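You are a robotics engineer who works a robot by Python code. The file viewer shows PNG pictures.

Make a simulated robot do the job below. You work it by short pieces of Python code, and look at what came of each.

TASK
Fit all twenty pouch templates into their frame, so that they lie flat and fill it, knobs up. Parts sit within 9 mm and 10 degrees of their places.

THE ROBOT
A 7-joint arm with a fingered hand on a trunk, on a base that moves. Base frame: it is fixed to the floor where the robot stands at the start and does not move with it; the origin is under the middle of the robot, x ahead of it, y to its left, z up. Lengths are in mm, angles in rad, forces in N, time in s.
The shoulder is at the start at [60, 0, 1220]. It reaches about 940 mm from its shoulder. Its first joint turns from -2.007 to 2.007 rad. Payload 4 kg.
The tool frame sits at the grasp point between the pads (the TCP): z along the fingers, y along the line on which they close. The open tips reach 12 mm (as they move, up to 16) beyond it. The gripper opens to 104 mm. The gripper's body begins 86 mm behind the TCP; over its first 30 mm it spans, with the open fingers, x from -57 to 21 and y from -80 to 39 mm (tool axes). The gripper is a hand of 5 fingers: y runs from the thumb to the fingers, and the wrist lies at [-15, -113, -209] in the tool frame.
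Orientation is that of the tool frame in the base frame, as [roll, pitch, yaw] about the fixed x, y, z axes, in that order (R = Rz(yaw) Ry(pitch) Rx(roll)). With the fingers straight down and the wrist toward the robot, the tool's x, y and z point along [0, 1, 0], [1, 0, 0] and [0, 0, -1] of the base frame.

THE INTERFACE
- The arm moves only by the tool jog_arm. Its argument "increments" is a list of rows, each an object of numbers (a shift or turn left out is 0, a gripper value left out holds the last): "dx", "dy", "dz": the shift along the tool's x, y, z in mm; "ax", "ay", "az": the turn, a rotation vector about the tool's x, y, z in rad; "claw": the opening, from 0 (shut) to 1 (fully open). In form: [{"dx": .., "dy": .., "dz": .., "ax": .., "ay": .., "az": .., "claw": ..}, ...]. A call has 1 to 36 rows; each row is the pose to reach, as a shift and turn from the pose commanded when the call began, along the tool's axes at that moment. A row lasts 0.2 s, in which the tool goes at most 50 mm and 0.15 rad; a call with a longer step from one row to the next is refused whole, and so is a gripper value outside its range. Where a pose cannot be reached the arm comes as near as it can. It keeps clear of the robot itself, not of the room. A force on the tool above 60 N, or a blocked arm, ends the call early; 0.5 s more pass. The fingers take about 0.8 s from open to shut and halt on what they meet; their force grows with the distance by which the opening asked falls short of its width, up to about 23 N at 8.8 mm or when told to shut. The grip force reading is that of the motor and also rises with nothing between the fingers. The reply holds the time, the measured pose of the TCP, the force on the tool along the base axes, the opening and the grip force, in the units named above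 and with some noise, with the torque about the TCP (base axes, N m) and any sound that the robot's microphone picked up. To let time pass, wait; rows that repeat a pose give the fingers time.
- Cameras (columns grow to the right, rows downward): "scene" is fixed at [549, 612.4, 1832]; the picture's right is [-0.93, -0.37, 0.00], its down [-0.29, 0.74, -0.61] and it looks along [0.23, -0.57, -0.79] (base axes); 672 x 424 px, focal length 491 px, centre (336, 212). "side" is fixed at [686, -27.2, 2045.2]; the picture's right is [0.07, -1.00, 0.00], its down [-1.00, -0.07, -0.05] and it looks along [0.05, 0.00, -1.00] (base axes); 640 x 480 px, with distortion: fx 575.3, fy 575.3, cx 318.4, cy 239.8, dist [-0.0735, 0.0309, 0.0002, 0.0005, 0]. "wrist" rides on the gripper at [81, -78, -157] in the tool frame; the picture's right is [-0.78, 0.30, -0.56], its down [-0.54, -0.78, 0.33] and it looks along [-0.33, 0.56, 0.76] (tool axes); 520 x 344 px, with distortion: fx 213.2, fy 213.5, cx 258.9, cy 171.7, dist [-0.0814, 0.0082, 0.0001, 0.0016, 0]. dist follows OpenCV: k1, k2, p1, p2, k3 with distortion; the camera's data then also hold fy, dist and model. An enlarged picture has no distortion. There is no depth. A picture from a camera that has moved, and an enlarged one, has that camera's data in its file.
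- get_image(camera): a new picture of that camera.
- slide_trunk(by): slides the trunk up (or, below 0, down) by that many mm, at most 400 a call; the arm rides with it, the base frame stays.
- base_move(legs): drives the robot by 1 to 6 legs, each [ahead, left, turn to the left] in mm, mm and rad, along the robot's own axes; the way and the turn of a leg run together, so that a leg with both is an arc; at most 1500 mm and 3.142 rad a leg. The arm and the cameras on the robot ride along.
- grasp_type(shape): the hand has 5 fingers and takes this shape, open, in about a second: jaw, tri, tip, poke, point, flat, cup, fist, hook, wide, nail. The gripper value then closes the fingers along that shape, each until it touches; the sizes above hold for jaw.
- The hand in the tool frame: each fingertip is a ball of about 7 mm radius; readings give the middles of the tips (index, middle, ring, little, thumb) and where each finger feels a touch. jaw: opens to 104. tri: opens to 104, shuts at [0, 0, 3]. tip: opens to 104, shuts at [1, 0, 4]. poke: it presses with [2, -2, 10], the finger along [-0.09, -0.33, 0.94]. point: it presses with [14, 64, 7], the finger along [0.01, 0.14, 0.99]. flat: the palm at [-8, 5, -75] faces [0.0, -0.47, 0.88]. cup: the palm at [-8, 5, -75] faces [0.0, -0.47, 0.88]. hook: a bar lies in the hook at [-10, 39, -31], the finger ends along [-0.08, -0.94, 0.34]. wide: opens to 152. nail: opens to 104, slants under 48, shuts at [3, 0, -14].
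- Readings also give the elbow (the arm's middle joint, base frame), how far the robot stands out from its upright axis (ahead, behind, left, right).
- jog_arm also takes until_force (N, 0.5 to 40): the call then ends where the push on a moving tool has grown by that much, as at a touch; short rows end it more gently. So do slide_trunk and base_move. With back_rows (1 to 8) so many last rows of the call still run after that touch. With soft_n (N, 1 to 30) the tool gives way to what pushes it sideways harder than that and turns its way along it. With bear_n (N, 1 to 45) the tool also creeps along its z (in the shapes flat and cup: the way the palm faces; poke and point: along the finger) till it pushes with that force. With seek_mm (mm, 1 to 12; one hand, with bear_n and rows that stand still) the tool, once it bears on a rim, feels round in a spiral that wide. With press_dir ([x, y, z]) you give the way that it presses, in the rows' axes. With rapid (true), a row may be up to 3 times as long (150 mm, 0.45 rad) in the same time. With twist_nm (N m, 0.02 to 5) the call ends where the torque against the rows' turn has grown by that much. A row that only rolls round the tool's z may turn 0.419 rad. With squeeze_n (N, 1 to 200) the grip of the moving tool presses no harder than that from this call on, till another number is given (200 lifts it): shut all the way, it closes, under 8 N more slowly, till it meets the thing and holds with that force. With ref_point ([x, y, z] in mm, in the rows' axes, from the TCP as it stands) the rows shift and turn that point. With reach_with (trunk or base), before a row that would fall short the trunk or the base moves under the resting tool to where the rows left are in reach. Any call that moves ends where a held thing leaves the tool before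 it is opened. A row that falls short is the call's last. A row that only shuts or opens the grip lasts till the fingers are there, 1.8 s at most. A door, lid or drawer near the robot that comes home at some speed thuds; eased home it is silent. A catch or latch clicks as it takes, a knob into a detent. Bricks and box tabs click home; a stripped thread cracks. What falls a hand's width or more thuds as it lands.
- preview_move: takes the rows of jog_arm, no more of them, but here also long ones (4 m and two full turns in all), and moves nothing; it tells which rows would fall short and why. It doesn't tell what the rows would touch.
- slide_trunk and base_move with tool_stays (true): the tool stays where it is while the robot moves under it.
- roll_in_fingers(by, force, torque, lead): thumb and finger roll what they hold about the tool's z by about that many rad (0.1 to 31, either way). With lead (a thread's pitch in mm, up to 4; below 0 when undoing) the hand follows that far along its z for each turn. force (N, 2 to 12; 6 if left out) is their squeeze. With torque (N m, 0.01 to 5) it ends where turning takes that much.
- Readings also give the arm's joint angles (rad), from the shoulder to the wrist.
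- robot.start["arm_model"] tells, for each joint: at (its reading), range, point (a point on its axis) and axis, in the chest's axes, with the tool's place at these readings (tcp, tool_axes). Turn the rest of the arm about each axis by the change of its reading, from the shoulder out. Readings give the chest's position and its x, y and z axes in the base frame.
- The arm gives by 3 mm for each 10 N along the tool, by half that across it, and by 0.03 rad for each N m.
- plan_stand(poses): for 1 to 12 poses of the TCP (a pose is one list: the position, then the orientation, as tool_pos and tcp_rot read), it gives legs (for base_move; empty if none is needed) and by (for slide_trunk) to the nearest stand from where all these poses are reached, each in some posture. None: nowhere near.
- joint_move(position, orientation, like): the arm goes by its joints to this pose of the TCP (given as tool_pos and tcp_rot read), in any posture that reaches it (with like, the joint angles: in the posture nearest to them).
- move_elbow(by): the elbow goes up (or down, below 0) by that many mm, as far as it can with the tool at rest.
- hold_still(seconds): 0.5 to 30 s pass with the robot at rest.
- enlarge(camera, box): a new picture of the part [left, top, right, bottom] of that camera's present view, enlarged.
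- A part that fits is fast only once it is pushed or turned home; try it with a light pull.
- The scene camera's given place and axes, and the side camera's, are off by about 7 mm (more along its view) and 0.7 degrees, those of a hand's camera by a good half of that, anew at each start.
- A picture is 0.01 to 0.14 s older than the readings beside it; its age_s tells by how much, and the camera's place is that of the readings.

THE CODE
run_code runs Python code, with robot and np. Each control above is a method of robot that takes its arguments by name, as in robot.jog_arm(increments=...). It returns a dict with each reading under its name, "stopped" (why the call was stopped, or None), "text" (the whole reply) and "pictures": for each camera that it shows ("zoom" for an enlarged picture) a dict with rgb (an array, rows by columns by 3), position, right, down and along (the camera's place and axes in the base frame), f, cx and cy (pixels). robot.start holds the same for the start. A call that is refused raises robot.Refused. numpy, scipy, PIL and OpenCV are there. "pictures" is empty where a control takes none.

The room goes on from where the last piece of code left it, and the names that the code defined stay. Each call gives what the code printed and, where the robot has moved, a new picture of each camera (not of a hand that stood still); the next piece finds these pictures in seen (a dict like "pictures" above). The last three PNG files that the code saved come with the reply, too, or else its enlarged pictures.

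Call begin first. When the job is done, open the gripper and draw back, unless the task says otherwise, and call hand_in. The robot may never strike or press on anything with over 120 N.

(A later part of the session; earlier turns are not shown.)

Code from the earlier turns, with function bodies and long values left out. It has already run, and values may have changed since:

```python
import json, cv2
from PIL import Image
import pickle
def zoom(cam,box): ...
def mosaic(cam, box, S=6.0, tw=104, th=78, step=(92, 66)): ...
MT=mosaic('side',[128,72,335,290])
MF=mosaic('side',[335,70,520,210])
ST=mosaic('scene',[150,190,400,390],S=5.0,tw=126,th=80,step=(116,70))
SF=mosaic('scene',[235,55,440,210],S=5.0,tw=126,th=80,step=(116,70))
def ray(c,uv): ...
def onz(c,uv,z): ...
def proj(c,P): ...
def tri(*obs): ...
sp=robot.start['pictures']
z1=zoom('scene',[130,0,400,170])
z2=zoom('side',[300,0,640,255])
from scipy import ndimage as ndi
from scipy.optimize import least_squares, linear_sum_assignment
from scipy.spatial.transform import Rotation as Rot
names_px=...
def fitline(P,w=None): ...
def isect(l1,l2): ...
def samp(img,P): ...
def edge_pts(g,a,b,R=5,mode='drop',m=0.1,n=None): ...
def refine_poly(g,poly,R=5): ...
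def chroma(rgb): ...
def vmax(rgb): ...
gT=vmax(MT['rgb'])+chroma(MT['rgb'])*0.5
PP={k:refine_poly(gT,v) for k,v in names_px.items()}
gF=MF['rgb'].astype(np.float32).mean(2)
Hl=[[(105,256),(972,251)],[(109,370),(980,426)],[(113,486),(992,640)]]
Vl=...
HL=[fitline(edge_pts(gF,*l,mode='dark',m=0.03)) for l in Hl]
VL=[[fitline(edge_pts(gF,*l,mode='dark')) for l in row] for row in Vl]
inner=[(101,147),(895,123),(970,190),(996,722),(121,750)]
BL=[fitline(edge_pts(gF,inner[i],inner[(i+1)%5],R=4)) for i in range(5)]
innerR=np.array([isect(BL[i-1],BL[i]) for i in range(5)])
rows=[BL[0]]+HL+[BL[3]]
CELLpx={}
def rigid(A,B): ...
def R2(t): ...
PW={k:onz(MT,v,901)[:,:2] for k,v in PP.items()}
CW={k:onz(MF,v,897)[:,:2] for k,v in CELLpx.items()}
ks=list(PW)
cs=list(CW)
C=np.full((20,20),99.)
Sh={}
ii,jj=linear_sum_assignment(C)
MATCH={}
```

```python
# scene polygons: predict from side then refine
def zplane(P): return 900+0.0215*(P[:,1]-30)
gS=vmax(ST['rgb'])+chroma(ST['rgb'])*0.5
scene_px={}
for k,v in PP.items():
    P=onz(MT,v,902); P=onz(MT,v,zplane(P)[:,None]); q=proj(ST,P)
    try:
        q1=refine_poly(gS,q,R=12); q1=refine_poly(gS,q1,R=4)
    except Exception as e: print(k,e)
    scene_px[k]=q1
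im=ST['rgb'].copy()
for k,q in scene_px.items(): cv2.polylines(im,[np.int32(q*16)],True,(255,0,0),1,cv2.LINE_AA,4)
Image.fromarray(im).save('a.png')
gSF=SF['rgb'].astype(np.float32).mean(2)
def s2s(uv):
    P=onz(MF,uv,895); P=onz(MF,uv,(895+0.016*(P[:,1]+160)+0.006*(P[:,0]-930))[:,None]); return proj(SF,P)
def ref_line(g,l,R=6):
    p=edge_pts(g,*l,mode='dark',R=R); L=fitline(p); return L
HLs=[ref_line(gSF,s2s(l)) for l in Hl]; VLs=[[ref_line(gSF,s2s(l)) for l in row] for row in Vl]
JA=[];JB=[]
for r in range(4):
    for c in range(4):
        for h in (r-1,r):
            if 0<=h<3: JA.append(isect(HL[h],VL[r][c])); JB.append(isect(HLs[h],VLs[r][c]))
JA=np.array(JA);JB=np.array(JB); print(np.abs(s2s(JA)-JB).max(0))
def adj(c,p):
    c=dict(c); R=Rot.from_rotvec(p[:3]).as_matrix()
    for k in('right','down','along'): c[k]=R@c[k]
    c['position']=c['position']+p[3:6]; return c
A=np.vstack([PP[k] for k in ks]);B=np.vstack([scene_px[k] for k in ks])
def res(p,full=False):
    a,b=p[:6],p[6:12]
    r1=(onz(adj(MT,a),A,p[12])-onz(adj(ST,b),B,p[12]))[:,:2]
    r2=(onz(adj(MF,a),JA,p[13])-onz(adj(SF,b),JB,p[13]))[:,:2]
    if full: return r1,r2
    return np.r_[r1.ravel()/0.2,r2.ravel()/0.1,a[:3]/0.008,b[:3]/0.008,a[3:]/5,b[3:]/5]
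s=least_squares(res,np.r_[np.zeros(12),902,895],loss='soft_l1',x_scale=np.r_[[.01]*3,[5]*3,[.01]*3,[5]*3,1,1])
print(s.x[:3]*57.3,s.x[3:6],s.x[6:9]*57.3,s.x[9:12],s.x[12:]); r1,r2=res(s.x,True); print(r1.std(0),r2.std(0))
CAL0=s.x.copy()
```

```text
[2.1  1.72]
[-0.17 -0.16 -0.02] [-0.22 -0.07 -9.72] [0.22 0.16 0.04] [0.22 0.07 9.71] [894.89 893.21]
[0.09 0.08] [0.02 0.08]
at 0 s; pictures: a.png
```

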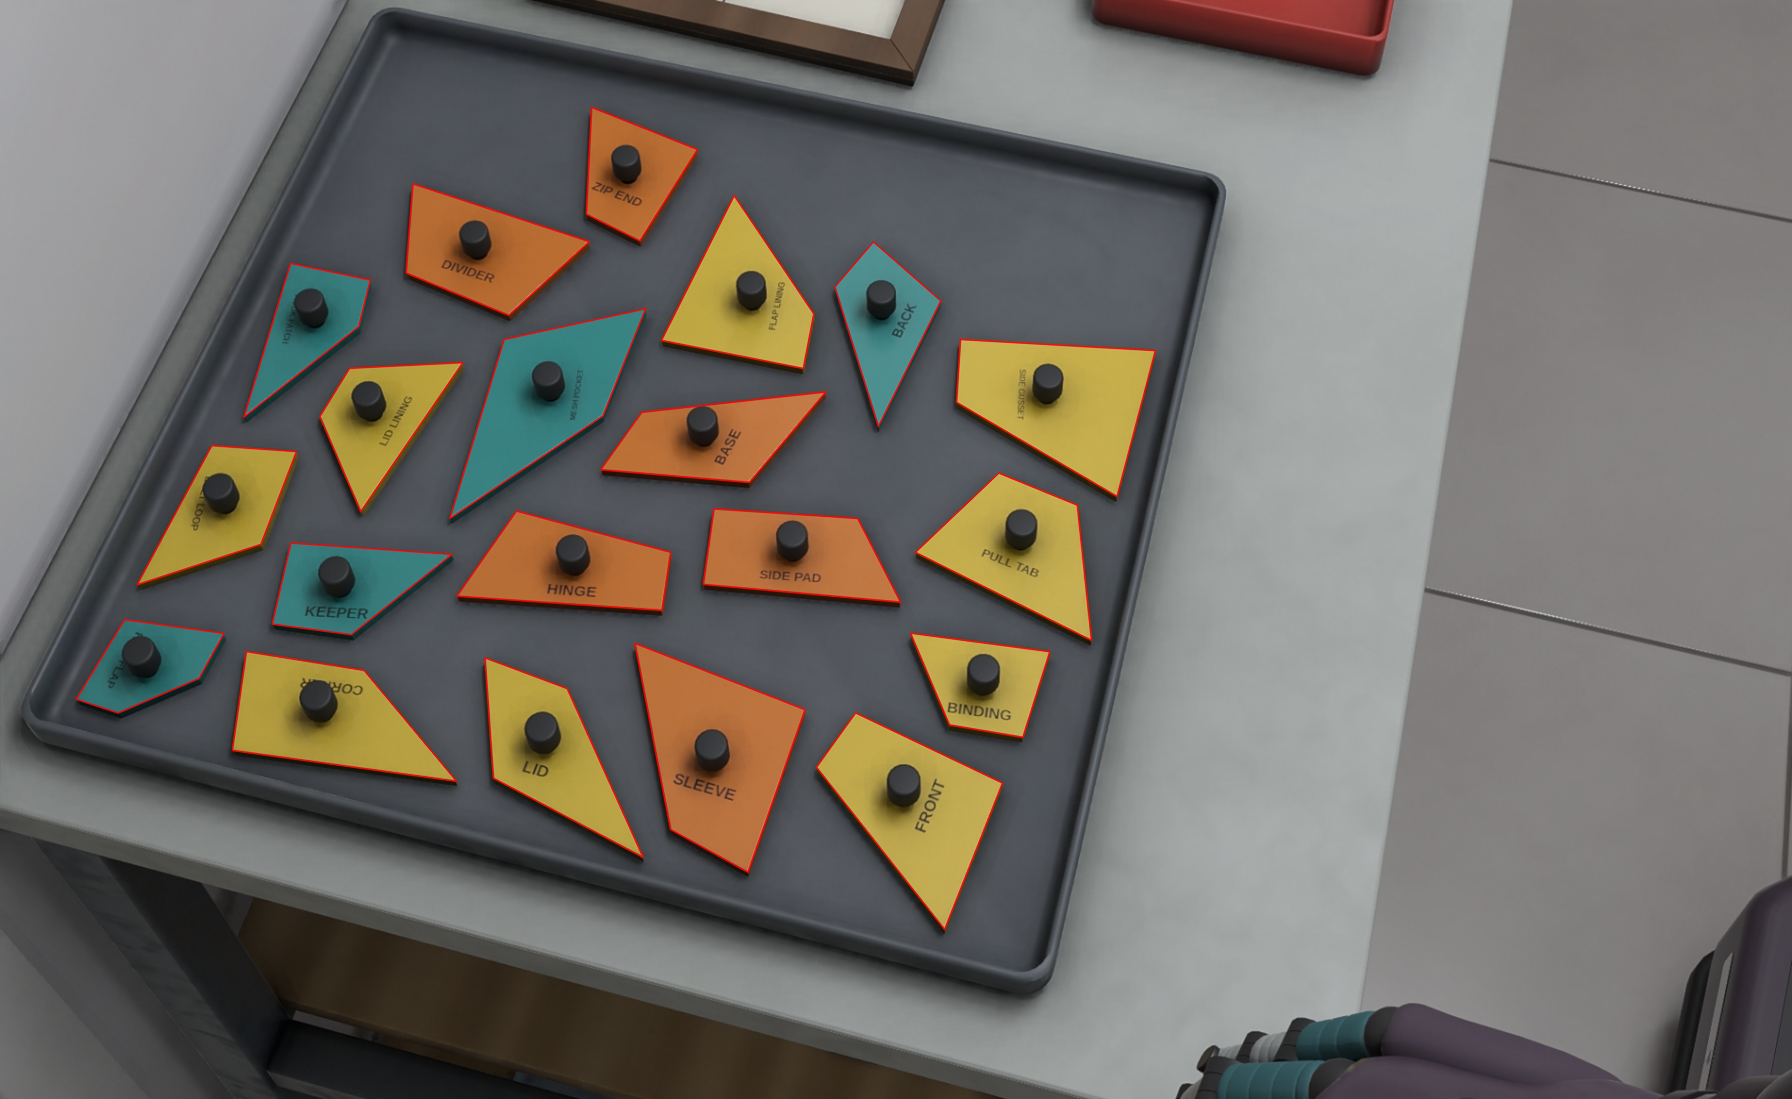

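```python
cS=lambda c: adj(c,CAL0[:6]); cC=lambda c: adj(c,CAL0[6:12])
ZP,ZF=CAL0[12:]
PW={k:onz(cS(MT),v,ZP)[:,:2] for k,v in PP.items()}; CW={k:onz(cS(MF),v,ZF)[:,:2] for k,v in CELLpx.items()}
def edges(P):
    T=np.roll(P,-1,0)-P; T/=np.linalg.norm(T,axis=1,keepdims=True); N=np.c_[T[:,1],-T[:,0]]
    if ((P-P.mean(0))*N).sum()<0: N=-N
    return N
def centroid(P):
    x,y=P.T; x1,y1=np.roll(x,-1),np.roll(y,-1); a=x*y1-x1*y; return np.array([((x+x1)*a).sum(),((y+y1)*a).sum()])/(3*a.sum())
def gaps(P,Cc):
    N=edges(Cc); return np.c_[((Cc-P)*N).sum(1),((Cc-np.roll(P,-1,0))*N).sum(1)]
for k in ks:
    c,s_=MATCH[k]; Cc=np.roll(CW[c],-s_,0); th,t,e=rigid(PW[k],Cc); m=PW[k].mean(0)
    f=lambda p:(gaps((PW[k]-m)@R2(p[0]).T+p[1:3],Cc)-p[3]).ravel()
    o=least_squares(f,np.r_[th,Cc.mean(0),0.5]); print(k,c,round(o.x[3],2),(o.fun+o.x[3]).round(2))
print(onz(cS(MF),innerR,ZF))
for n,a,b in [('zipknob',(1029,454),(626,156)),('gussetknob',(860,1129),(1048,376)),('frontknob',(259,1120),(903,777)),('rainknob',(141,170),(139,648))]:
    print(n,*tri((cS(MT),a),(cC(ST),b)))
for n,a,b in [('fr out',(47,92),(35,645)),('fr out',(1021,62),(252,236)),('fr out',(1058,771),(649,312)),('fr out',(70,806),(489,747)),('fr in',(121,750),(468,714)),('fr in',(1005,722),(613,328))]:
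    print(n,*tri((cS(MF),a),(cC(SF),b)))
z=zoom('scene',[320,255,365,290]); Image.fromarray(z['rgb']).save('a.png')
z=zoom('scene',[310,180,355,210]); Image.fromarray(z['rgb']).save('b.png')
```

```text
RAIN (0, 4) 0.56 [0.63 0.66 0.46 0.53 0.5  0.63 0.62 0.69 0.46 0.41]
BELT (2, 0) 0.66 [0.69 0.83 0.49 0.59 0.68 0.93 0.59 0.48]
HOOK (0, 2) 0.7 [0.65 0.65 0.76 0.8  0.52 0.57 0.97 0.66]
LIDLIN (1, 1) 0.71 [0.76 0.66 0.68 0.73 0.75 0.66 0.64 0.77]
DIVIDER (1, 2) 0.67 [0.66 0.69 0.69 0.66 0.62 0.73 0.7  0.64]
ZIP (1, 4) 0.55 [0.36 0.41 0.62 0.69 0.35 0.49 0.69 0.77]
CORNER (0, 3) 0.6 [0.66 0.59 0.58 0.49 0.67 0.62 0.57 0.57]
KEEPER (1, 0) 0.67 [0.63 0.59 0.74 0.68 0.57 0.62 0.83 0.69]
MESH (2, 2) 0.73 [0.79 0.64 0.7  0.8  0.71 0.68 0.77 0.76]
HINGE (3, 4) 0.42 [0.41 0.38 0.47 0.43 0.4  0.39 0.42 0.46]
LID (2, 1) 0.76 [0.83 0.72 0.73 0.77 0.84 0.71 0.67 0.83]
BASE (2, 3) 0.68 [0.63 0.67 0.75 0.67 0.69 0.63 0.69 0.72]
FLAP (3, 2) 0.64 [0.5  0.62 0.72 0.94 0.48 0.37 0.69 0.8 ]
SLEEVE (2, 4) 0.57 [0.37 0.49 0.61 0.69 0.42 0.53 0.69 0.76]
SIDEPAD (0, 0) 0.54 [0.58 0.54 0.51 0.51 0.57 0.56 0.53 0.52]
BACK (3, 3) 0.62 [0.64 0.46 0.69 0.66 0.56 0.59 0.55 0.8 ]
FRONT (3, 1) 0.55 [0.48 0.39 0.64 0.68 0.44 0.5  0.61 0.68]
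BINDING (0, 1) 0.62 [0.7  0.63 0.61 0.57 0.65 0.67 0.54 0.59]
PULL (1, 3) 0.64 [0.64 0.66 0.67 0.6  0.59 0.71 0.68 0.6 ]
GUSSET (3, 0) 0.51 [0.54 0.37 0.55 0.55 0.51 0.45 0.48 0.65]
[[1054.16  -72.63  893.21]
 [1080.51 -338.94  893.21]
 [1058.77 -365.15  893.21]
 [ 879.98 -382.93  893.21]
 [ 851.1   -92.66  893.21]]
zipknob [934.17  29.08 911.88] [np.float64(0.18163829246543234), np.float64(0.18163829246553126)]
gussetknob [708.74  68.68 911.5 ] [np.float64(0.002662004130175113), np.float64(0.002662004130459132)]
frontknob [698.69 263.62 912.85] [np.float64(0.05428666250681573), np.float64(0.05428666250672968)]
rainknob [1008.77  327.94  913.18] [np.float64(0.19037980098010168), np.float64(0.19037980098003898)]
fr out [1069.73  -53.58  898.47] [np.float64(0.3866224318045142), np.float64(0.386622431804656)]
fr out [1102.01 -379.11  898.64] [np.float64(0.33744398304966305), np.float64(0.3374439830497549)]
fr out [ 863.96 -402.62  899.09] [np.float64(0.04604847923150243), np.float64(0.04604847923163105)]
fr out [830.5  -76.37 900.07] [np.float64(0.26140829461549964), np.float64(0.2614082946153084)]
fr in [849.29 -92.34 899.15] [np.float64(0.8380018057752873), np.float64(0.8380018057752427)]
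fr in [ 879.38 -385.08  896.65] [np.float64(0.12143081658022949), np.float64(0.12143081658014347)]
at 0 s; pictures: a.png, b.png
```

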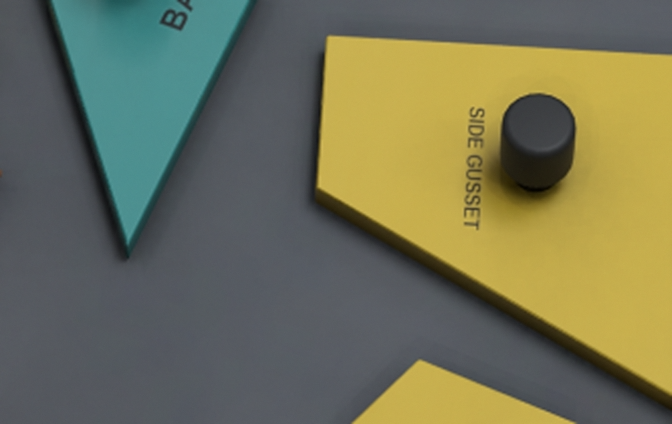

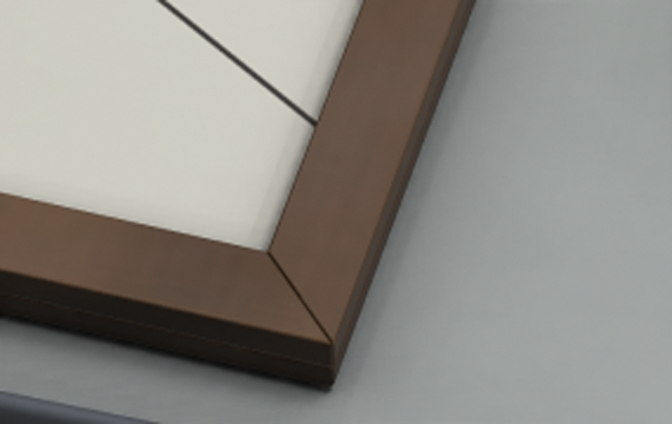

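```python
ZT=889
print('wall',onz(cC(SF),[(0,530),(278,0)],ZT), onz(cC(ST),[(0,660),(345,0)],ZT))
print('front',onz(cC(ST),[(1360,1005),(1512,0)],ZT),onz(cS(MT),[(400,1677),(1750,1616)],ZT))
print('left',onz(cC(ST),[(0,807),(1130,1099)],ZT))
print('bottle',tri((cS(sp['side']),(565,166)),(cC(SF),(623,45))))
print('red',onz(cC(SF),[(668,695),(950,748)],ZT))
z=zoom('wrist',[130,130,400,344]); Image.fromarray(z['rgb']).save('a.png')
z=zoom('scene',[130,300,450,424]); Image.fromarray(z['rgb']).save('b.png')
z=zoom('scene',[440,260,672,424]); Image.fromarray(z['rgb']).save('c.png')
```

```text
wall [[1130.2  -124.71  889.  ]
 [1190.92 -605.9   889.  ]] [[1071.85  346.6   889.  ]
 [1119.07  -21.08  889.  ]]
front [[ 506.05  274.39  889.  ]
 [ 569.88 -239.55  889.  ]] [[ 519.39  208.65  889.  ]
 [ 568.63 -233.49  889.  ]]
left [[1034.85  400.17  889.  ]
 [ 576.62  339.63  889.  ]]
bottle (array([ 905.2 , -458.13, 1029.8 ]), [np.float64(0.08600762535599556), np.float64(0.08600762535601204)])
red [[ 762.8  -148.66  889.  ]
 [ 621.83 -168.16  889.  ]]
at 0 s; pictures: a.png, b.png, c.png
```

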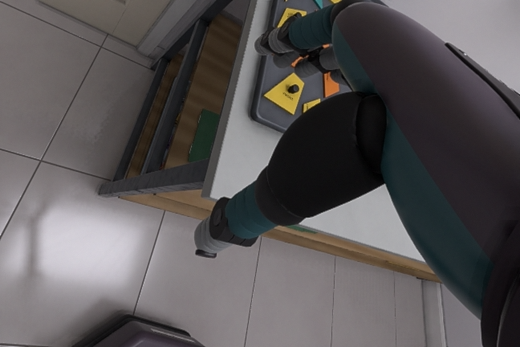

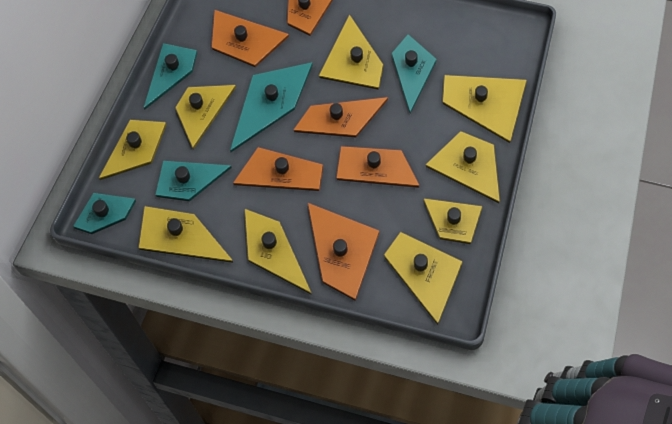

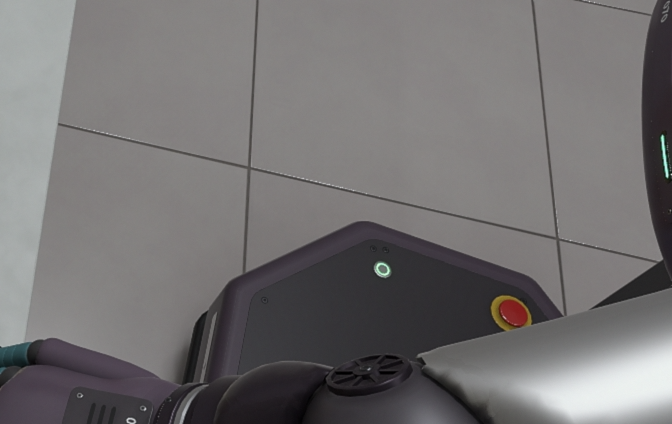

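```python
TH=np.radians(7.1); U=np.array([np.cos(TH),np.sin(TH)]); V=np.array([-np.sin(TH),np.cos(TH)])
def uv(p): p=np.asarray(p)[...,:2]; return np.stack([p@U,p@V],-1)
def xy(u,v): return u*U+v*V
R0=np.array([[0,1,0],[1,0,0],[0,0,-1.]]).T
def Rz(a): return Rot.from_euler('z',a).as_matrix()
def Ryaw(deg): return Rz(TH+np.radians(deg))@R0
LAST=dict(robot.start)
def upd(r):
    global LAST
    LAST=r
    if r.get('stopped'): print('STOPPED:',r['stopped'])
    return r
def pose(r=None):
    r=r or LAST; return np.array(r['tool_pos'],float),Rot.from_euler('xyz',r['tcp_rot']).as_matrix()
def mkrows(dp,dr,n,claw=None,ease=True):
    rows=[]
    for i in range(1,n+1):
        s=i/n
        if ease and n>3: s=0.5*s+0.5*(3*s*s-2*s**3)
        row=dict(dx=float(dp[0]*s),dy=float(dp[1]*s),dz=float(dp[2]*s),ax=float(dr[0]*s),ay=float(dr[1]*s),az=float(dr[2]*s))
        if claw is not None: row['claw']=claw
        rows.append(row)
    return rows
def delta(p,R):
    p0,Rc=pose(); return Rc.T@(np.array(p,float)-p0),Rot.from_matrix(Rc.T@R).as_rotvec()
def goto(p,R=None,step=30,astep=0.1,claw=None,check=True,**kw):
    if R is None: R=pose()[1]
    dp,dr=delta(p,R); n=int(max(1,np.ceil(np.linalg.norm(dp)/step),np.ceil(np.linalg.norm(dr)/astep)))
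    assert n<=36,n
    rows=mkrows(dp,dr,n,claw)
    return upd(robot.jog_arm(increments=rows,**kw))
def show(r=None):
    r=r or LAST; p,R=pose(r); print('t',r['time'],'pos',p,'uv',uv(p),'rot',r['tcp_rot'],'F',r['force'],'w',r['width'],'ff',r['finger_force'],'q',r['joint angles'],'elb',r['elbow'],'base',r['robot x, y, heading'])
dp,dr=delta([560,120,1120],Ryaw(-7.1))
pv=robot.preview_move(increments=mkrows(dp,dr,12)); print(pv['text'])
r=goto([560,120,1120],Ryaw(-7.1)); print(r['text']); print(r['pictures'].keys())
```

```text
every row is in reach
fingertips at the last pose, as now bent (base frame): [[618.0, 125.0, 1118.0], [619.0, 108.0, 1117.0], [619.0, 91.0, 1121.0], [617.0, 76.0, 1140.0], [501.0, 119.0, 1119.0]]
time: 3.5
tool_pos: [559.7, 119.6, 1119.0]
tcp_rot: [-3.14, 0.002, 1.57]
force: [0.2, 0.1, 0.4]
moment: [0.0, 0.0, 0.05]
width: 103.9
finger_force: 0.1
shape: jaw
fingertips: [[6.4, 58.0, 3.2], [-11.4, 59.5, 3.7], [-27.8, 58.8, -0.1], [-43.3, 56.5, -19.2], [-0.4, -58.9, 1.8]]
joint angles: [-0.677, 0.403, -0.504, 1.876, 0.106, 0.279, 0.178]
elbow: [167.4, 84.6, 1544.3]
joints allow a turn about the tool's z of: [2.967, -3.491]
trunk travel left (down, up): [-800.0, 190.0]
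robot x, y, heading: [-3.1, 0.2, -0.002]
stands out: [637.0, 276.0, 276.0, 276.0]
chest position: [1.1, 2.0, 1219.4]
chest axes: [[1.0, 0.0, -0.0013], [0.0, 1.0, -0.0011], [0.0013, 0.0011, 1.0]]
dict_keys([])
at 3 s; pictures: scene, wrist, side
```

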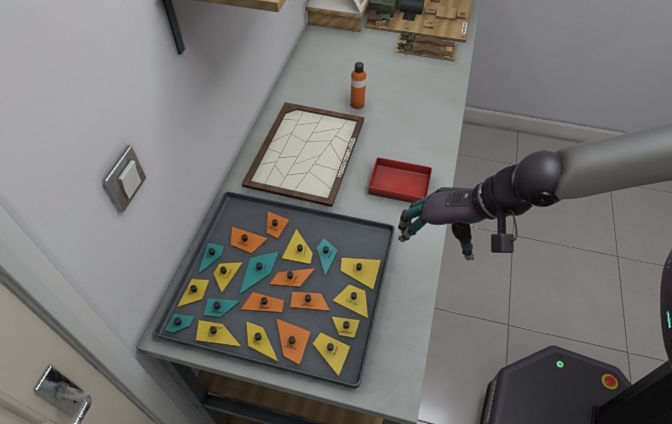

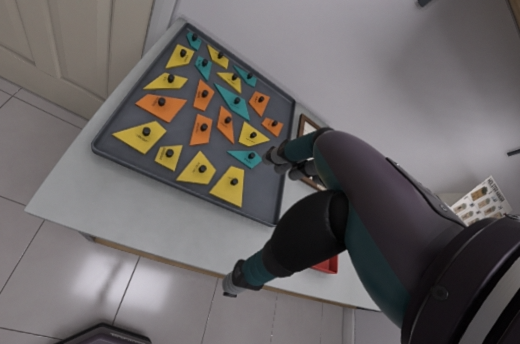

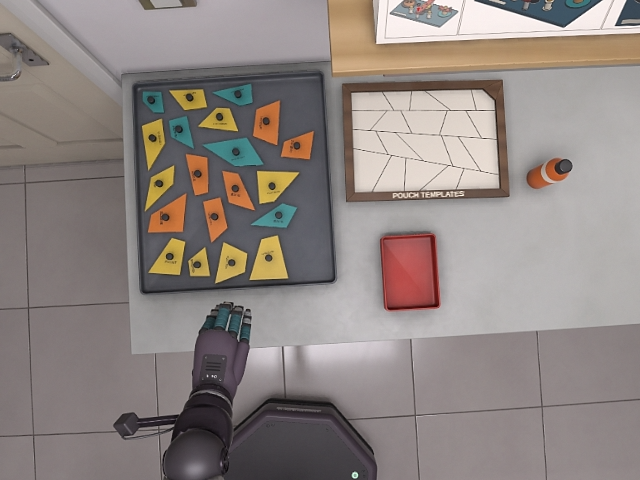

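```python
def base_to(u,v,**kw):
    x,y,h=LAST['robot x, y, heading']; d=R2(-h)@(xy(u,v)-[x,y]); dh=TH-h
    legs=[]
    if abs(dh)>0.03:
        upd(robot.base_move(legs=[[0,0,float(dh)]],**kw)); return base_to(u,v,**kw)
    d=R2(-dh/2)@d
    return upd(robot.base_move(legs=[[float(d[0]),float(d[1]),float(dh)]],**kw))
r=base_to(215,0); show(); print(uv(r['robot x, y, heading'][:2]))
r=upd(robot.grasp_type(shape='tip')); print(r['text'])
```

```text
t 6.7 pos [ 756.2  212.4 1119.5] uv [776.65 117.3 ] rot [-3.138, 0.001, 1.695] F [-1.0, 0.2, 0.9] w 103.9 ff 0.0 q [-0.675, 0.401, -0.503, 1.876, 0.106, 0.279, 0.176] elb [371.2, 129.0, 1543.4] base [216.2, 26.5, 0.125]
[217.82  -0.43]
time: 7.6
tool_pos: [756.6, 212.7, 1119.6]
tcp_rot: [-3.14, 0.001, 1.695]
force: [0.1, -0.5, 0.8]
moment: [-0.02, -0.01, 0.01]
width: 103.1
finger_force: 0.0
shape: tip
fingertips: [[0.4, 58.3, 2.3], [-9.1, -2.6, -42.5], [-25.9, -8.2, -50.4], [-37.7, -7.8, -55.9], [-0.4, -58.9, 1.8]]
joint angles: [-0.677, 0.401, -0.504, 1.878, 0.105, 0.279, 0.176]
elbow: [371.2, 129.0, 1543.4]
trunk travel left (down, up): [-800.0, 190.0]
robot x, y, heading: [216.5, 26.5, 0.127]
stands out: [627.0, 276.0, 276.0, 276.0]
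chest position: [217.3, 28.4, 1219.9]
chest axes: [[0.9924, 0.1228, -0.0012], [-0.1228, 0.9924, -0.0011], [0.0011, 0.0013, 1.0]]
at 8 s; pictures: scene, wrist, side
```

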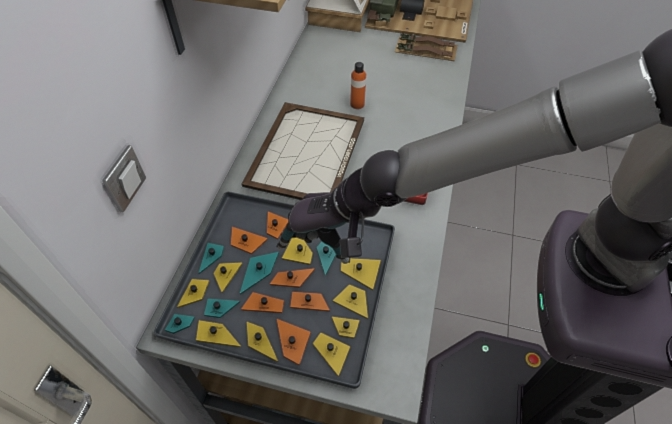

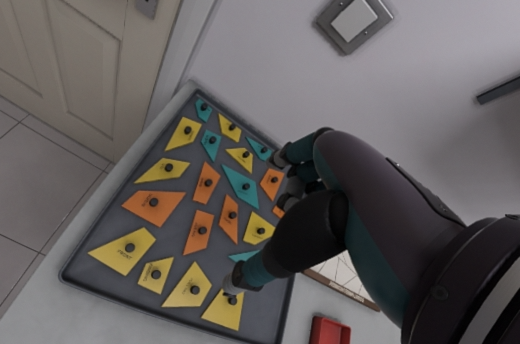

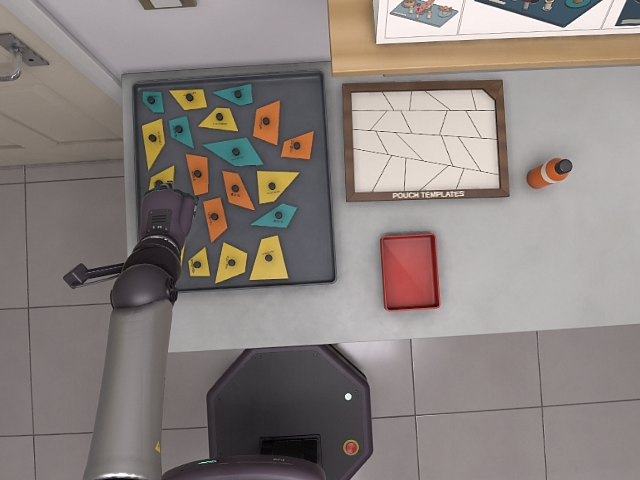

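```python
def claw(c,n=2,**kw): return upd(robot.jog_arm(increments=[dict(claw=float(c))]*n,**kw))
goto([780,140,1020],Ryaw(0)); show()
for c in (0.5,0.35,0.25,0.15,0.1):
    r=claw(c); print(c,r['width'],r['fingertips'],r['finger_force'])
z=zoom('wrist',[160,120,370,300]); Image.fromarray(z['rgb']).save('a.png')
z=zoom('scene',[250,200,400,300]); Image.fromarray(z['rgb']).save('b.png')
r=upd(robot.grasp_type(shape='tri'))
for c in (0.5,0.35,0.25,0.15,0.1):
    r=claw(c); print(c,r['width'],r['fingertips'],r['finger_force'])
z=zoom('wrist',[160,120,370,300]); Image.fromarray(z['rgb']).save('c.png')
print({a:b for a,b in z.items() if a!='rgb'}); show()
```

```text
t 9.2 pos [ 782.6  139.9 1021.5] uv [793.89  42.1 ] rot [-3.14, 0.001, 1.695] F [-0.3, -0.3, -1.2] w 103.9 ff 0.0 q [-0.143, 0.583, -0.091, 1.923, 0.157, -0.007, -0.075] elb [460.5, 84.9, 1513.5] base [216.4, 26.5, 0.127]
0.5 51.0 [[0.4, 33.0, 4.4], [-8.7, -4.3, -47.1], [-24.3, -6.4, -55.7], [-37.3, -8.3, -61.6], [-0.1, -34.0, 3.0]] 0.0
0.35 37.1 [[-0.1, 24.8, 3.9], [-8.7, -4.3, -47.1], [-25.4, -7.4, -55.5], [-35.6, -8.2, -61.8], [0.1, -26.2, 3.4]] 0.1
0.25 26.7 [[-0.3, 19.0, 4.1], [-8.7, -4.3, -47.1], [-24.9, -6.6, -55.8], [-35.6, -8.2, -61.8], [0.8, -20.9, 3.1]] 0.0
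0.15 12.9 [[0.0, 13.9, 4.5], [-8.7, -3.6, -47.7], [-24.9, -6.6, -55.8], [-35.6, -8.2, -61.8], [0.2, -13.9, 3.8]] 0.1
0.1 7.9 [[0.4, 13.0, 3.6], [-8.2, -4.1, -46.2], [-25.2, -6.7, -54.8], [-37.0, -8.3, -61.0], [0.6, -13.3, 3.3]] 0.2
0.5 51.1 [[8.5, 33.2, 4.0], [-8.8, 33.5, 3.4], [-25.2, -6.7, -54.8], [-35.7, -7.7, -62.2], [0.2, -34.5, 3.5]] 0.0
0.35 35.4 [[8.2, 25.0, 4.2], [-7.4, 26.1, 2.7], [-25.2, -6.7, -54.8], [-36.1, -7.9, -61.0], [0.1, -26.0, 3.1]] 0.0
0.25 25.2 [[9.2, 19.5, 3.9], [-7.9, 20.1, 3.7], [-24.2, -6.5, -55.8], [-36.0, -8.4, -61.8], [0.1, -20.9, 3.1]] 0.0
0.15 13.2 [[8.5, 14.2, 3.5], [-9.6, 14.3, 4.0], [-25.1, -6.9, -55.2], [-36.0, -8.4, -61.8], [-0.7, -15.1, 3.3]] 0.0
0.1 9.6 [[8.9, 11.8, 4.7], [-9.6, 12.0, 4.1], [-24.8, -7.5, -55.6], [-36.0, -8.4, -61.8], [-0.1, -11.8, 3.6]] 0.1
{'position': array([ 693.2,  211.8, 1178.9]), 'right': array([ 0.39, -0.73,  0.56]), 'down': array([-0.71, -0.63, -0.33]), 'along': array([ 0.59, -0.27, -0.76]), 'f': 393.0, 'cx': 248.4, 'cy': 97.6, 'age_s': 0.027}
t 22.9 pos [ 780.1  140.2 1021.7] uv [791.45  42.7 ] rot [-3.14, 0.001, 1.695] F [0.1, -0.2, -0.5] w 9.6 ff 0.1 q [-0.143, 0.583, -0.091, 1.925, 0.157, -0.009, -0.073] elb [460.5, 84.9, 1513.5] base [216.4, 26.5, 0.127]
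at 23 s; pictures: scene, wrist, side, a.png, b.png, c.png
```

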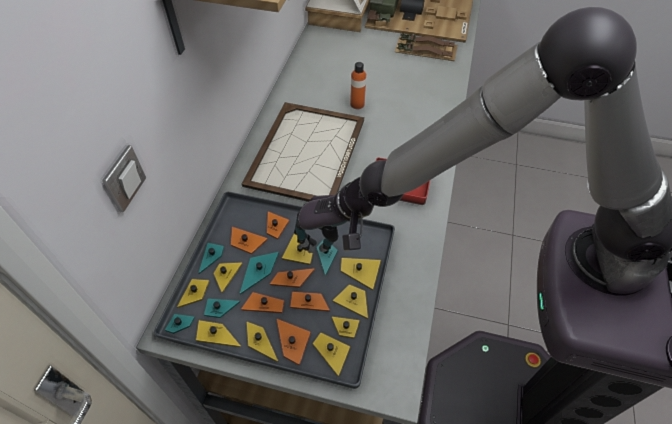

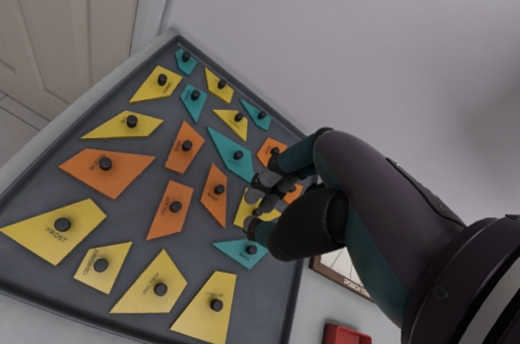

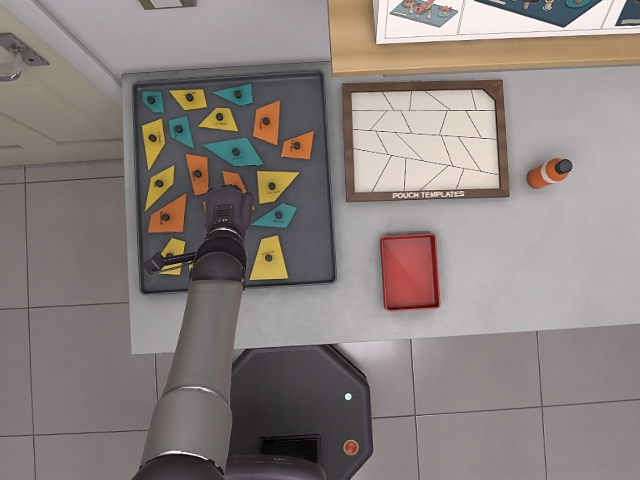

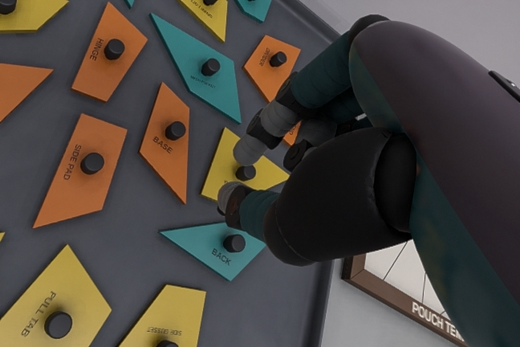

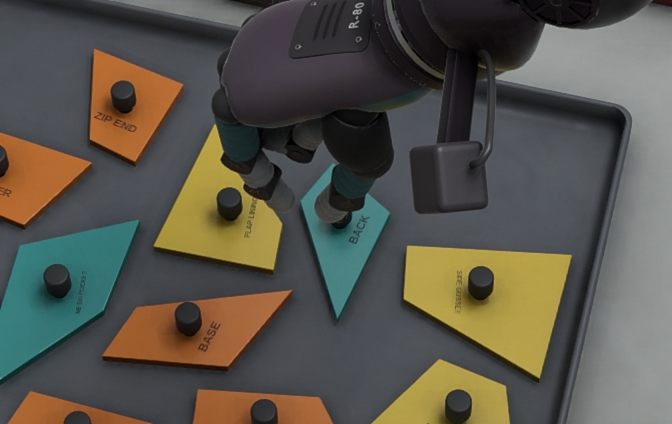

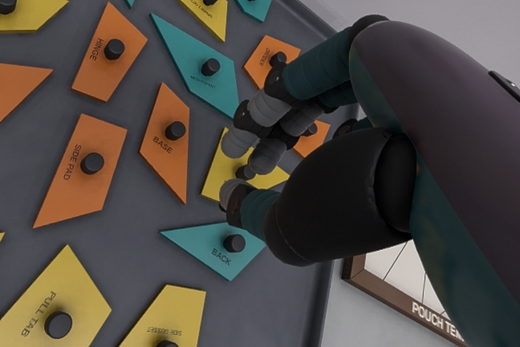

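```python
COL={k:'y' for k in ks}
for k in ['RAIN','HOOK','KEEPER','MESH','BACK']: COL[k]='t'
for k in ['DIVIDER','ZIP','HINGE','BASE','SLEEVE','SIDEPAD']: COL[k]='o'
def still(n=2,t=0.5):
    ps=[];Rs=[];Fs=[]
    for i in range(n):
        r=upd(robot.hold_still(seconds=t)); p,R=pose(r); ps.append(p);Rs.append(r['tcp_rot']);Fs.append(r['force'])
    return np.mean(ps,0),Rot.from_euler('xyz',Rs).mean().as_matrix(),np.mean(Fs,0)
upd(robot.grasp_type(shape='tip')); claw(0.3)
CALV=[]
for (u,v,z,yw) in [(800,40,1000,0),(850,0,970,0),(850,60,970,-40),(800,-30,970,35),(920,20,980,-20),(780,80,960,-70)]:
    goto([*xy(u,v),z],Ryaw(yw)); robot.hold_still(seconds=0.5); p,R,F=still(3)
    zs=[zoom('wrist',[60,60,320,232]),zoom('wrist',[60,172,320,344])]
    CALV.append((p,R,zs)); print(p,LAST['tool_pos'],R.T@(zs[0]['position']-p),R.T@(zs[1]['position']-p),R.T@zs[0]['along']*100,LAST['joint angles'])
Image.fromarray(np.vstack([np.hstack([CALV[i][2][0]['rgb'] for i in (1,2,5)]),np.hstack([CALV[i][2][1]['rgb'] for i in (1,2,5)])])).save('a.png')
```

```text
[789.7 138.8 999.6] [789.7, 138.8, 999.6] [  80.19  -77.99 -156.36] [  80.19  -77.99 -156.36] [-33.61  55.66  75.99] [-0.113, 0.651, -0.065, 1.894, 0.15, -0.047, -0.077]
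[843.2  107.1  968.97] [843.2, 107.1, 969.0] [  81.28  -78.49 -157.94] [  81.28  -78.49 -157.94] [-33.51  55.41  76.21] [0.059, 0.801, 0.04, 1.716, 0.08, -0.026, -0.124]
[835.9  162.5  970.17] [835.9, 162.5, 970.2] [  80.94  -76.86 -157.41] [  80.94  -76.86 -157.41] [-33.42  55.49  76.18] [-0.852, 1.114, -0.918, 1.592, 0.567, 0.393, 0.663]
[798.7   68.63 970.  ] [798.7, 68.6, 970.0] [  82.54  -78.4  -156.77] [  82.54  -78.4  -156.77] [-33.44  55.63  76.06] [0.834, 0.997, 0.815, 1.737, -0.431, 0.244, -0.653]
[910.5 133.6 980.8] [910.5, 133.6, 980.8] [  79.8   -80.08 -156.15] [  79.8   -80.08 -156.15] [-33.71  55.5   76.05] [-0.379, 0.969, -0.457, 1.424, 0.183, 0.234, 0.403]
[763.1 175.4 958.8] [763.1, 175.4, 958.8] [  82.14  -77.81 -157.28] [  82.14  -77.81 -157.28] [-33.13  55.65  76.2 ] [-1.058, 1.213, -1.031, 1.614, 0.44, 0.74, 1.349]
at 53 s; pictures: scene, wrist, side, a.png
```

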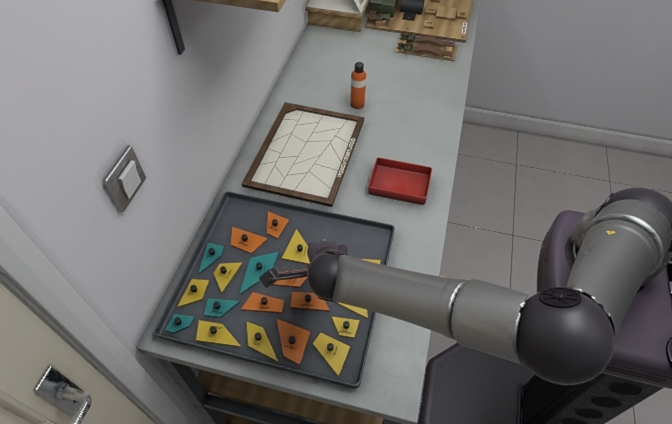

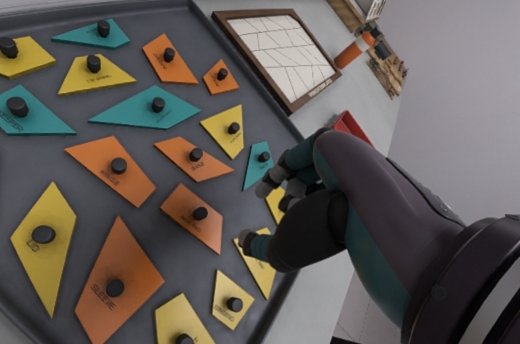

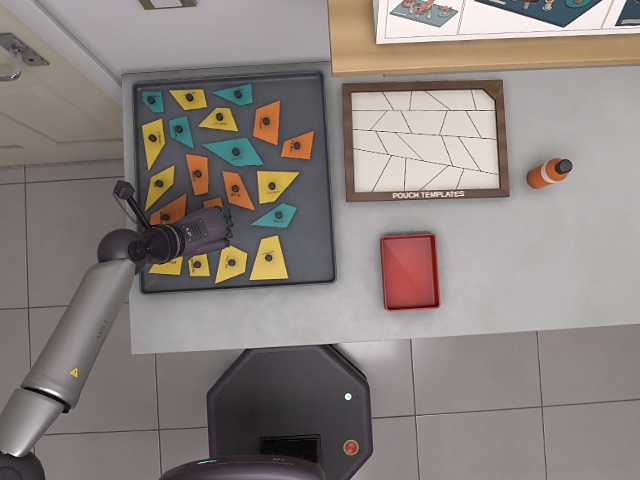

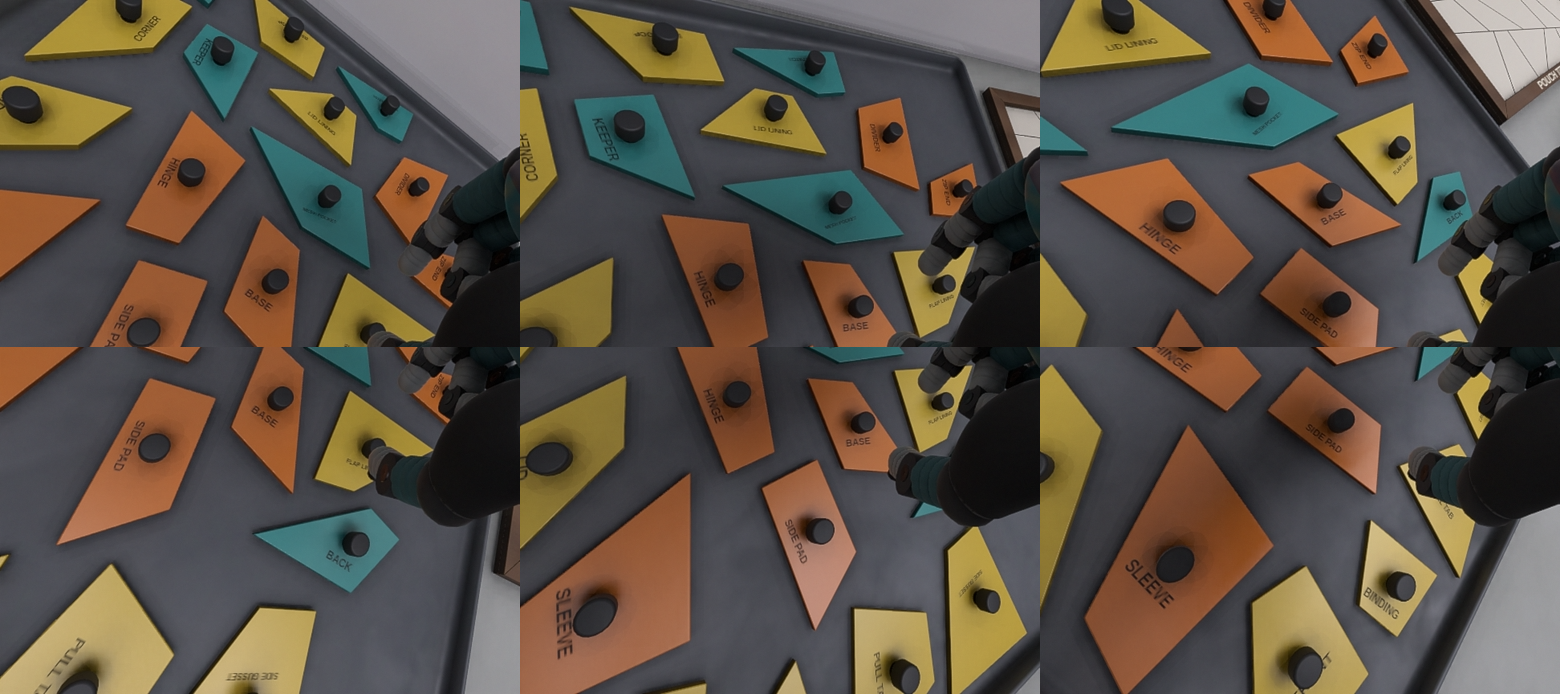

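```python
def hue_ok(c,col):
    r,g,b=c[...,0],c[...,1],c[...,2]; mx=c.max(-1); ch=mx-c.min(-1)
    if col=='y': return (r>=g-3)&(g>0.72*r)&(b<0.72*g)&(mx>60)
    if col=='o': return (r>g)&(g<0.72*r)&(g>0.3*r)&(b<0.62*r)&(mx>75)
    if col=='t': return (g>r*1.3)&(np.abs(g-b)<0.2*g)&(mx>52)
def sampc(rgb,P): return np.stack([samp(rgb[...,i].astype(np.float32),P) for i in range(3)],-1)
def piece_edges(cam,P3,col,R=6,spacing=5,mask=None,minstep=0.12):
    """returns (edge index array, pixel array) for top-face edges"""
    rgb=cam['rgb']; H,W=rgb.shape[:2]
    if 'fl' not in cam: cam['fl']=[rgb[...,i].astype(np.float32) for i in range(3)]
    if ((P3-cam['position'])@cam['along']).min()<30: return np.zeros(0,int),np.zeros((0,2))
    q=proj(cam,P3); N=edges(q); I=[];Q=[]
    rr=np.arange(-R-4,R+4.01,0.25)
    for i in range(len(q)):
        a,b=q[i],q[(i+1)%len(q)]; L=np.linalg.norm(b-a)
        if L>3000: continue
        ss=np.linspace(0.06,0.94,max(4,int(L/spacing))); B=a+ss[:,None]*(b-a)
        P=B[:,None,:]+rr[None,:,None]*N[i]
        ok=(P[...,0]>1).all(1)&(P[...,0]<W-2).all(1)&(P[...,1]>1).all(1)&(P[...,1]<H-2).all(1)
        if not ok.any(): continue
        P=P[ok];B=B[ok]
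        Cc=np.stack([samp(f,P) for f in cam['fl']],-1)
        ch=Cc.max(-1)-Cc.min(-1); good=hue_ok(Cc,col)
        ref=np.median(Cc[:,:12],axis=1)
        D=np.linalg.norm(ndi.gaussian_filter1d(Cc,3,axis=1,order=1,mode='nearest'),axis=2)*4
        for j in range(len(B)):
            # first strong change going outward, with the piece colour just inside
            d=D[j]; pk=np.where((d[1:-1]>=d[:-2])&(d[1:-1]>d[2:]))[0]+1
            for k in pk:
                if k<16 or k>len(rr)-16: continue
                ci=Cc[j,k-14:k-7].mean(0); nr=np.linalg.norm(ci)
                if d[k]<minstep*nr*0.5 or not good[j,k-15:k-7].all(): continue
                if np.linalg.norm(Cc[j,k-15]-Cc[j,k-9])>0.13*nr: continue
                if (Cc[j,k+3:k+9].max(-1)-Cc[j,k+3:k+9].min(-1)).min()>0.85*(ci.max()-ci.min()) and good[j,k+3:k+9].all(): continue
                off=0.5*(d[k-1]-d[k+1])/min(d[k-1]-2*d[k]+d[k+1],-1e-9)
                I.append(i);Q.append(B[j]+(rr[k]+0.25*off)*N[i]); break
    I=np.array(I,int);Q=np.array(Q).reshape(-1,2)
    if mask is not None and len(I):
        m=mask(cam,Q); I,Q=I[m],Q[m]
    return I,Q
def edge_res(cam,P3,I,Q):
    q=proj(cam,P3); N=edges(q); return ((Q-q[I])*N[I]).sum(1)
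def P3of(P,z): return np.c_[P,np.full(len(P),z)]
def adjc(c,p,ctr):
    c=dict(c); R=Rot.from_rotvec(p[:3]).as_matrix()
    for k in('right','down','along'): c[k]=R@c[k]
    c['position']=ctr+R@(c['position']-ctr)+p[3:6]; return c
def localize(zs,polys,ctr,p0=None,Rs=(25,12,5,3),prior=(0.03,10)):
    p=np.zeros(6) if p0 is None else p0.copy()
    for z in zs: z['fl']=[z['rgb'][...,i].astype(np.float32) for i in range(3)]
    for R in Rs:
        obs=[(z,P3,*piece_edges(adjc(z,p,ctr),P3,col,R=R,spacing=10)) for z in zs for P3,col in polys]
        obs=[o for o in obs if len(o[2])]
        f=lambda p: np.concatenate([edge_res(adjc(z,p,ctr),P3,I,Q) for z,P3,I,Q in obs]+[p[:3]/prior[0],p[3:]/prior[1]])
        o=least_squares(f,p,loss='cauchy',f_scale=max(0.4,R/6),x_scale=[.01]*3+[2]*3); p=o.x
    return p,np.median(np.abs(o.fun)),len(o.fun)
polys=[(P3of(PW[k],ZP),COL[k]) for k in ks]
LOC=[]
for p,R,zs in CALV:
    o=localize(zs,polys,p); LOC.append(o[0]); print(np.degrees(o[0][:3]),o[0][3:],o[1:])
```

```text
[ 0.15 -0.07 -0.47] [ 1.17 -7.76 12.65] (np.float64(0.1031160653075398), 607)
[ 0.1  -0.14 -0.45] [ 0.48 -8.61 12.82] (np.float64(0.12979903073648558), 538)
[ 0.02 -0.22 -0.47] [ -4.56 -12.2   12.71] (np.float64(0.12296962098362729), 560)
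[ 0.22 -0.03 -0.54] [ 2.33 -3.27 13.24] (np.float64(0.12832311733634771), 539)
[ 0.1  -0.13 -0.43] [-2.18 -9.68 12.99] (np.float64(0.12155233589129466), 515)
[-0.04 -0.12 -0.57] [ -6.92 -12.9   13.2 ] (np.float64(0.11203258332244914), 537)
at 53 s; pictures: none, as the robot has not moved
```

```python
def camT(c):
    T=np.eye(4); M=np.c_[c['right'],c['down'],c['along']]; u_,s_,vt=np.linalg.svd(M); T[:3,:3]=u_@vt; T[:3,3]=c['position']; return T
def mkT(p,R): T=np.eye(4);T[:3,:3]=R;T[:3,3]=p;return T
def v2T(v): return mkT(v[3:6],Rot.from_rotvec(v[:3]).as_matrix())
def T2v(T): return np.r_[Rot.from_matrix(T[:3,:3]).as_rotvec(),T[:3,3]]
inv=np.linalg.inv
Cn=np.array([[-0.78,0.30,-0.56],[-0.54,-0.78,0.33],[-0.33,0.56,0.76]]).T
X0=np.mean([inv(mkT(p,R))@camT(zs[0]) for p,R,zs in CALV],0); u_,s_,vt=np.linalg.svd(X0[:3,:3]); X0[:3,:3]=u_@vt; print(X0)
ctr=np.array([850,100,900.])
def solve_he(mode):
    def f(x,full=False):
        out=[]
        for (p,R,zs),l in zip(CALV,LOC):
            Tm=camT(adjc(zs[0],l,p))
            Tt=mkT(p,R) if mode=='tool' else camT(zs[0])@inv(X0)
            Cm=mkT(ctr,np.eye(3))
            Tp=Cm@v2T(x[:6])@inv(Cm)@Tt
            Tp[:3,3]=ctr+(Tp[:3,3]-ctr)*(1+x[12])
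            Tv=Tm@inv(X0@v2T(x[6:12]))
            out.append(np.r_[Rot.from_matrix(Tv[:3,:3]@Tp[:3,:3].T).as_rotvec(),Tv[:3,3]-Tp[:3,3]])
        out=np.array(out)
        if full: return out
        return np.r_[(out/([0.002]*3+[0.5]*3)).ravel(),x[:3]/0.008,x[3:6]/10,x[6:9]/0.006,x[9:12]/4,x[12]/0.01]
    o=least_squares(f,np.zeros(13),x_scale=([.01]*3+[2]*3)*2+[.01]); x=o.x
    print(mode,np.degrees(x[:3]),x[3:6],np.degrees(x[6:9]),x[9:12],x[12]); print(f(x,True)*([57.3]*3+[1]*3)); return x
xt=solve_he('tool'); xc=solve_he('cam')
```

```text
[[  -0.78   -0.53   -0.33   81.15]
 [   0.3    -0.78    0.56  -78.27]
 [  -0.56    0.33    0.76 -156.99]
 [   0.      0.      0.      1.  ]]
tool [ 0.01 -0.05 -0.38] [-6.91 -4.35 13.55] [0.04 0.   0.17] [ 6.32 -2.52  3.16] -0.028697201458329196
[[-0.03 -0.05 -0.04  0.42 -0.18  0.06]
 [ 0.    0.06 -0.05  0.31 -0.4   0.5 ]
 [ 0.01  0.05  0.11  0.14 -0.25 -0.03]
 [ 0.07 -0.03  0.02 -0.28  0.32  0.12]
 [-0.08  0.05 -0.06 -0.66  0.33 -0.53]
 [ 0.04 -0.12  0.    0.05  0.16 -0.08]]
cam [0.02 0.02 0.07] [-6.48 -3.84 11.69] [-0.16  0.18  0.53] [ 6.59 -3.39  3.55] -0.010750597661744564
[[ 0.01  0.05  0.01  0.2   0.69 -0.03]
 [-0.04 -0.03  0.03  0.06 -0.55 -0.16]
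 [ 0.   -0.06  0.01 -0.7  -0.18 -0.28]
 [ 0.03 -0.01 -0.06  0.22 -0.22  0.29]
 [ 0.02  0.02  0.05 -0.03  0.66  0.14]
 [ 0.02  0.02 -0.09  0.24 -0.42  0.07]]
at 53 s; pictures: none, as the robot has not moved
```

```python
def knob_sil(cam,c,r,z0,z1,ang):
    t=np.linspace(0,2*np.pi,72,endpoint=False); ring=np.c_[c[0]+r*np.cos(t),c[1]+r*np.sin(t)]
    q=np.vstack([proj(cam,P3of(ring,z0)),proj(cam,P3of(ring,z1))]); return q
def knob_pts(cam,c,zc,rmax):
    q0=proj(cam,[c[0],c[1],zc])[0]; ch=chroma(cam['rgb']); out=[]
    for a in np.linspace(0,2*np.pi,48,endpoint=False):
        d=np.array([np.cos(a),np.sin(a)]); rr=np.arange(rmax*0.3,rmax,0.25); v=samp(ch,q0+rr[:,None]*d)
        g=ndi.gaussian_filter1d(v,3,order=1,mode='nearest'); k=g.argmax()
        if g[k]>2 and v[max(k-12,0)]<30: out.append(q0+rr[k]*d)
    return np.array(out)
def sil_res(cam,c,r,z0,z1,Q):
    q=knob_sil(cam,c,r,z0,z1,None); a=np.linspace(0,2*np.pi,120,endpoint=False); D=np.c_[np.cos(a),np.sin(a)]
    return ((Q@D.T)-(q@D.T).max(0)).max(1)
cams2=[cS(MT),cC(ST)]
KP={k:[knob_pts(c,centroid(PW[k]),ZP+11,36) for c in cams2] for k in ks}
def f(x):
    return np.concatenate([sil_res(c,x[3+2*i:5+2*i],x[0],x[1],x[2],KP[k][j]) for i,k in enumerate(ks) for j,c in enumerate(cams2)])
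o=least_squares(f,np.r_[6.7,ZP+6,ZP+17,np.ravel([centroid(PW[k]) for k in ks])],loss='cauchy',f_scale=0.5,diff_step=1e-5)
print(o.x[0],o.x[1:3]-ZP,np.median(np.abs(o.fun)))
KN={k:o.x[3+2*i:5+2*i] for i,k in enumerate(ks)}
for k in ks: print(k,KN[k],uv(KN[k]),KN[k]-centroid(PW[k]))
im=np.hstack([cv2.resize(z['rgb'],None,fx=1,fy=1) for z in (zoom('wrist',[10,75,70,125]),zoom('wrist',[80,255,150,315]))]); Image.fromarray(im).save('a.png')
```

```text
6.7058909680377266 [ 5.62 16.4 ] 0.13760508255131754
RAIN [1009.65  328.7 ] [1042.53  201.38] [-1.33  1.8 ]
BELT [1019.63  251.37] [1042.88  123.42] [-0.9  -1.35]
HOOK [1032.1   154.65] [1043.3    25.89] [-2.51 -2.83]
LIDLIN [983.47 187.72] [999.14  64.72] [ 3.78 -0.19]
DIVIDER [980.85  93.95] [984.94 -28.01] [0.63 2.07]
ZIP [935.05  29.09] [931.48 -86.7 ] [-0.38  3.17]
CORNER [932.27 318.81] [964.53 201.13] [ 1.71 -1.68]
KEEPER [953.62 267.44] [979.36 147.52] [0.62 2.44]
MESH [914.72 149.38] [926.16  35.17] [-2.08 -1.48]
HINGE [866.13 221.81] [886.91 113.06] [-2.81 -1.07]
LID [841.68 297.34] [871.97 191.03] [ 2.35 -2.01]
BASE [841.47 144.91] [852.93  39.79] [2.69 1.39]
FLAP [850.89  72.38] [853.31 -33.35] [-5.34  0.89]
SLEEVE [775.18 278.96] [803.72 181.  ] [-1.31  4.51]
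SIDEPAD [782.75 181.68] [799.21  83.54] [ 0.82 -0.62]
BACK [794.03  55.21] [794.76 -43.36] [ 2.5  -2.95]
FRONT [698.39 264.25] [725.7 175.9] [ 4.26 -1.84]
BINDING [685.91 208.57] [706.43 122.19] [-0.7   1.95]
PULL [694.58 140.8 ] [706.66  53.87] [ 0.59 -3.39]
GUSSET [708.65  68.8 ] [711.72 -19.32] [5.58 0.89]
at 53 s; pictures: a.png
```

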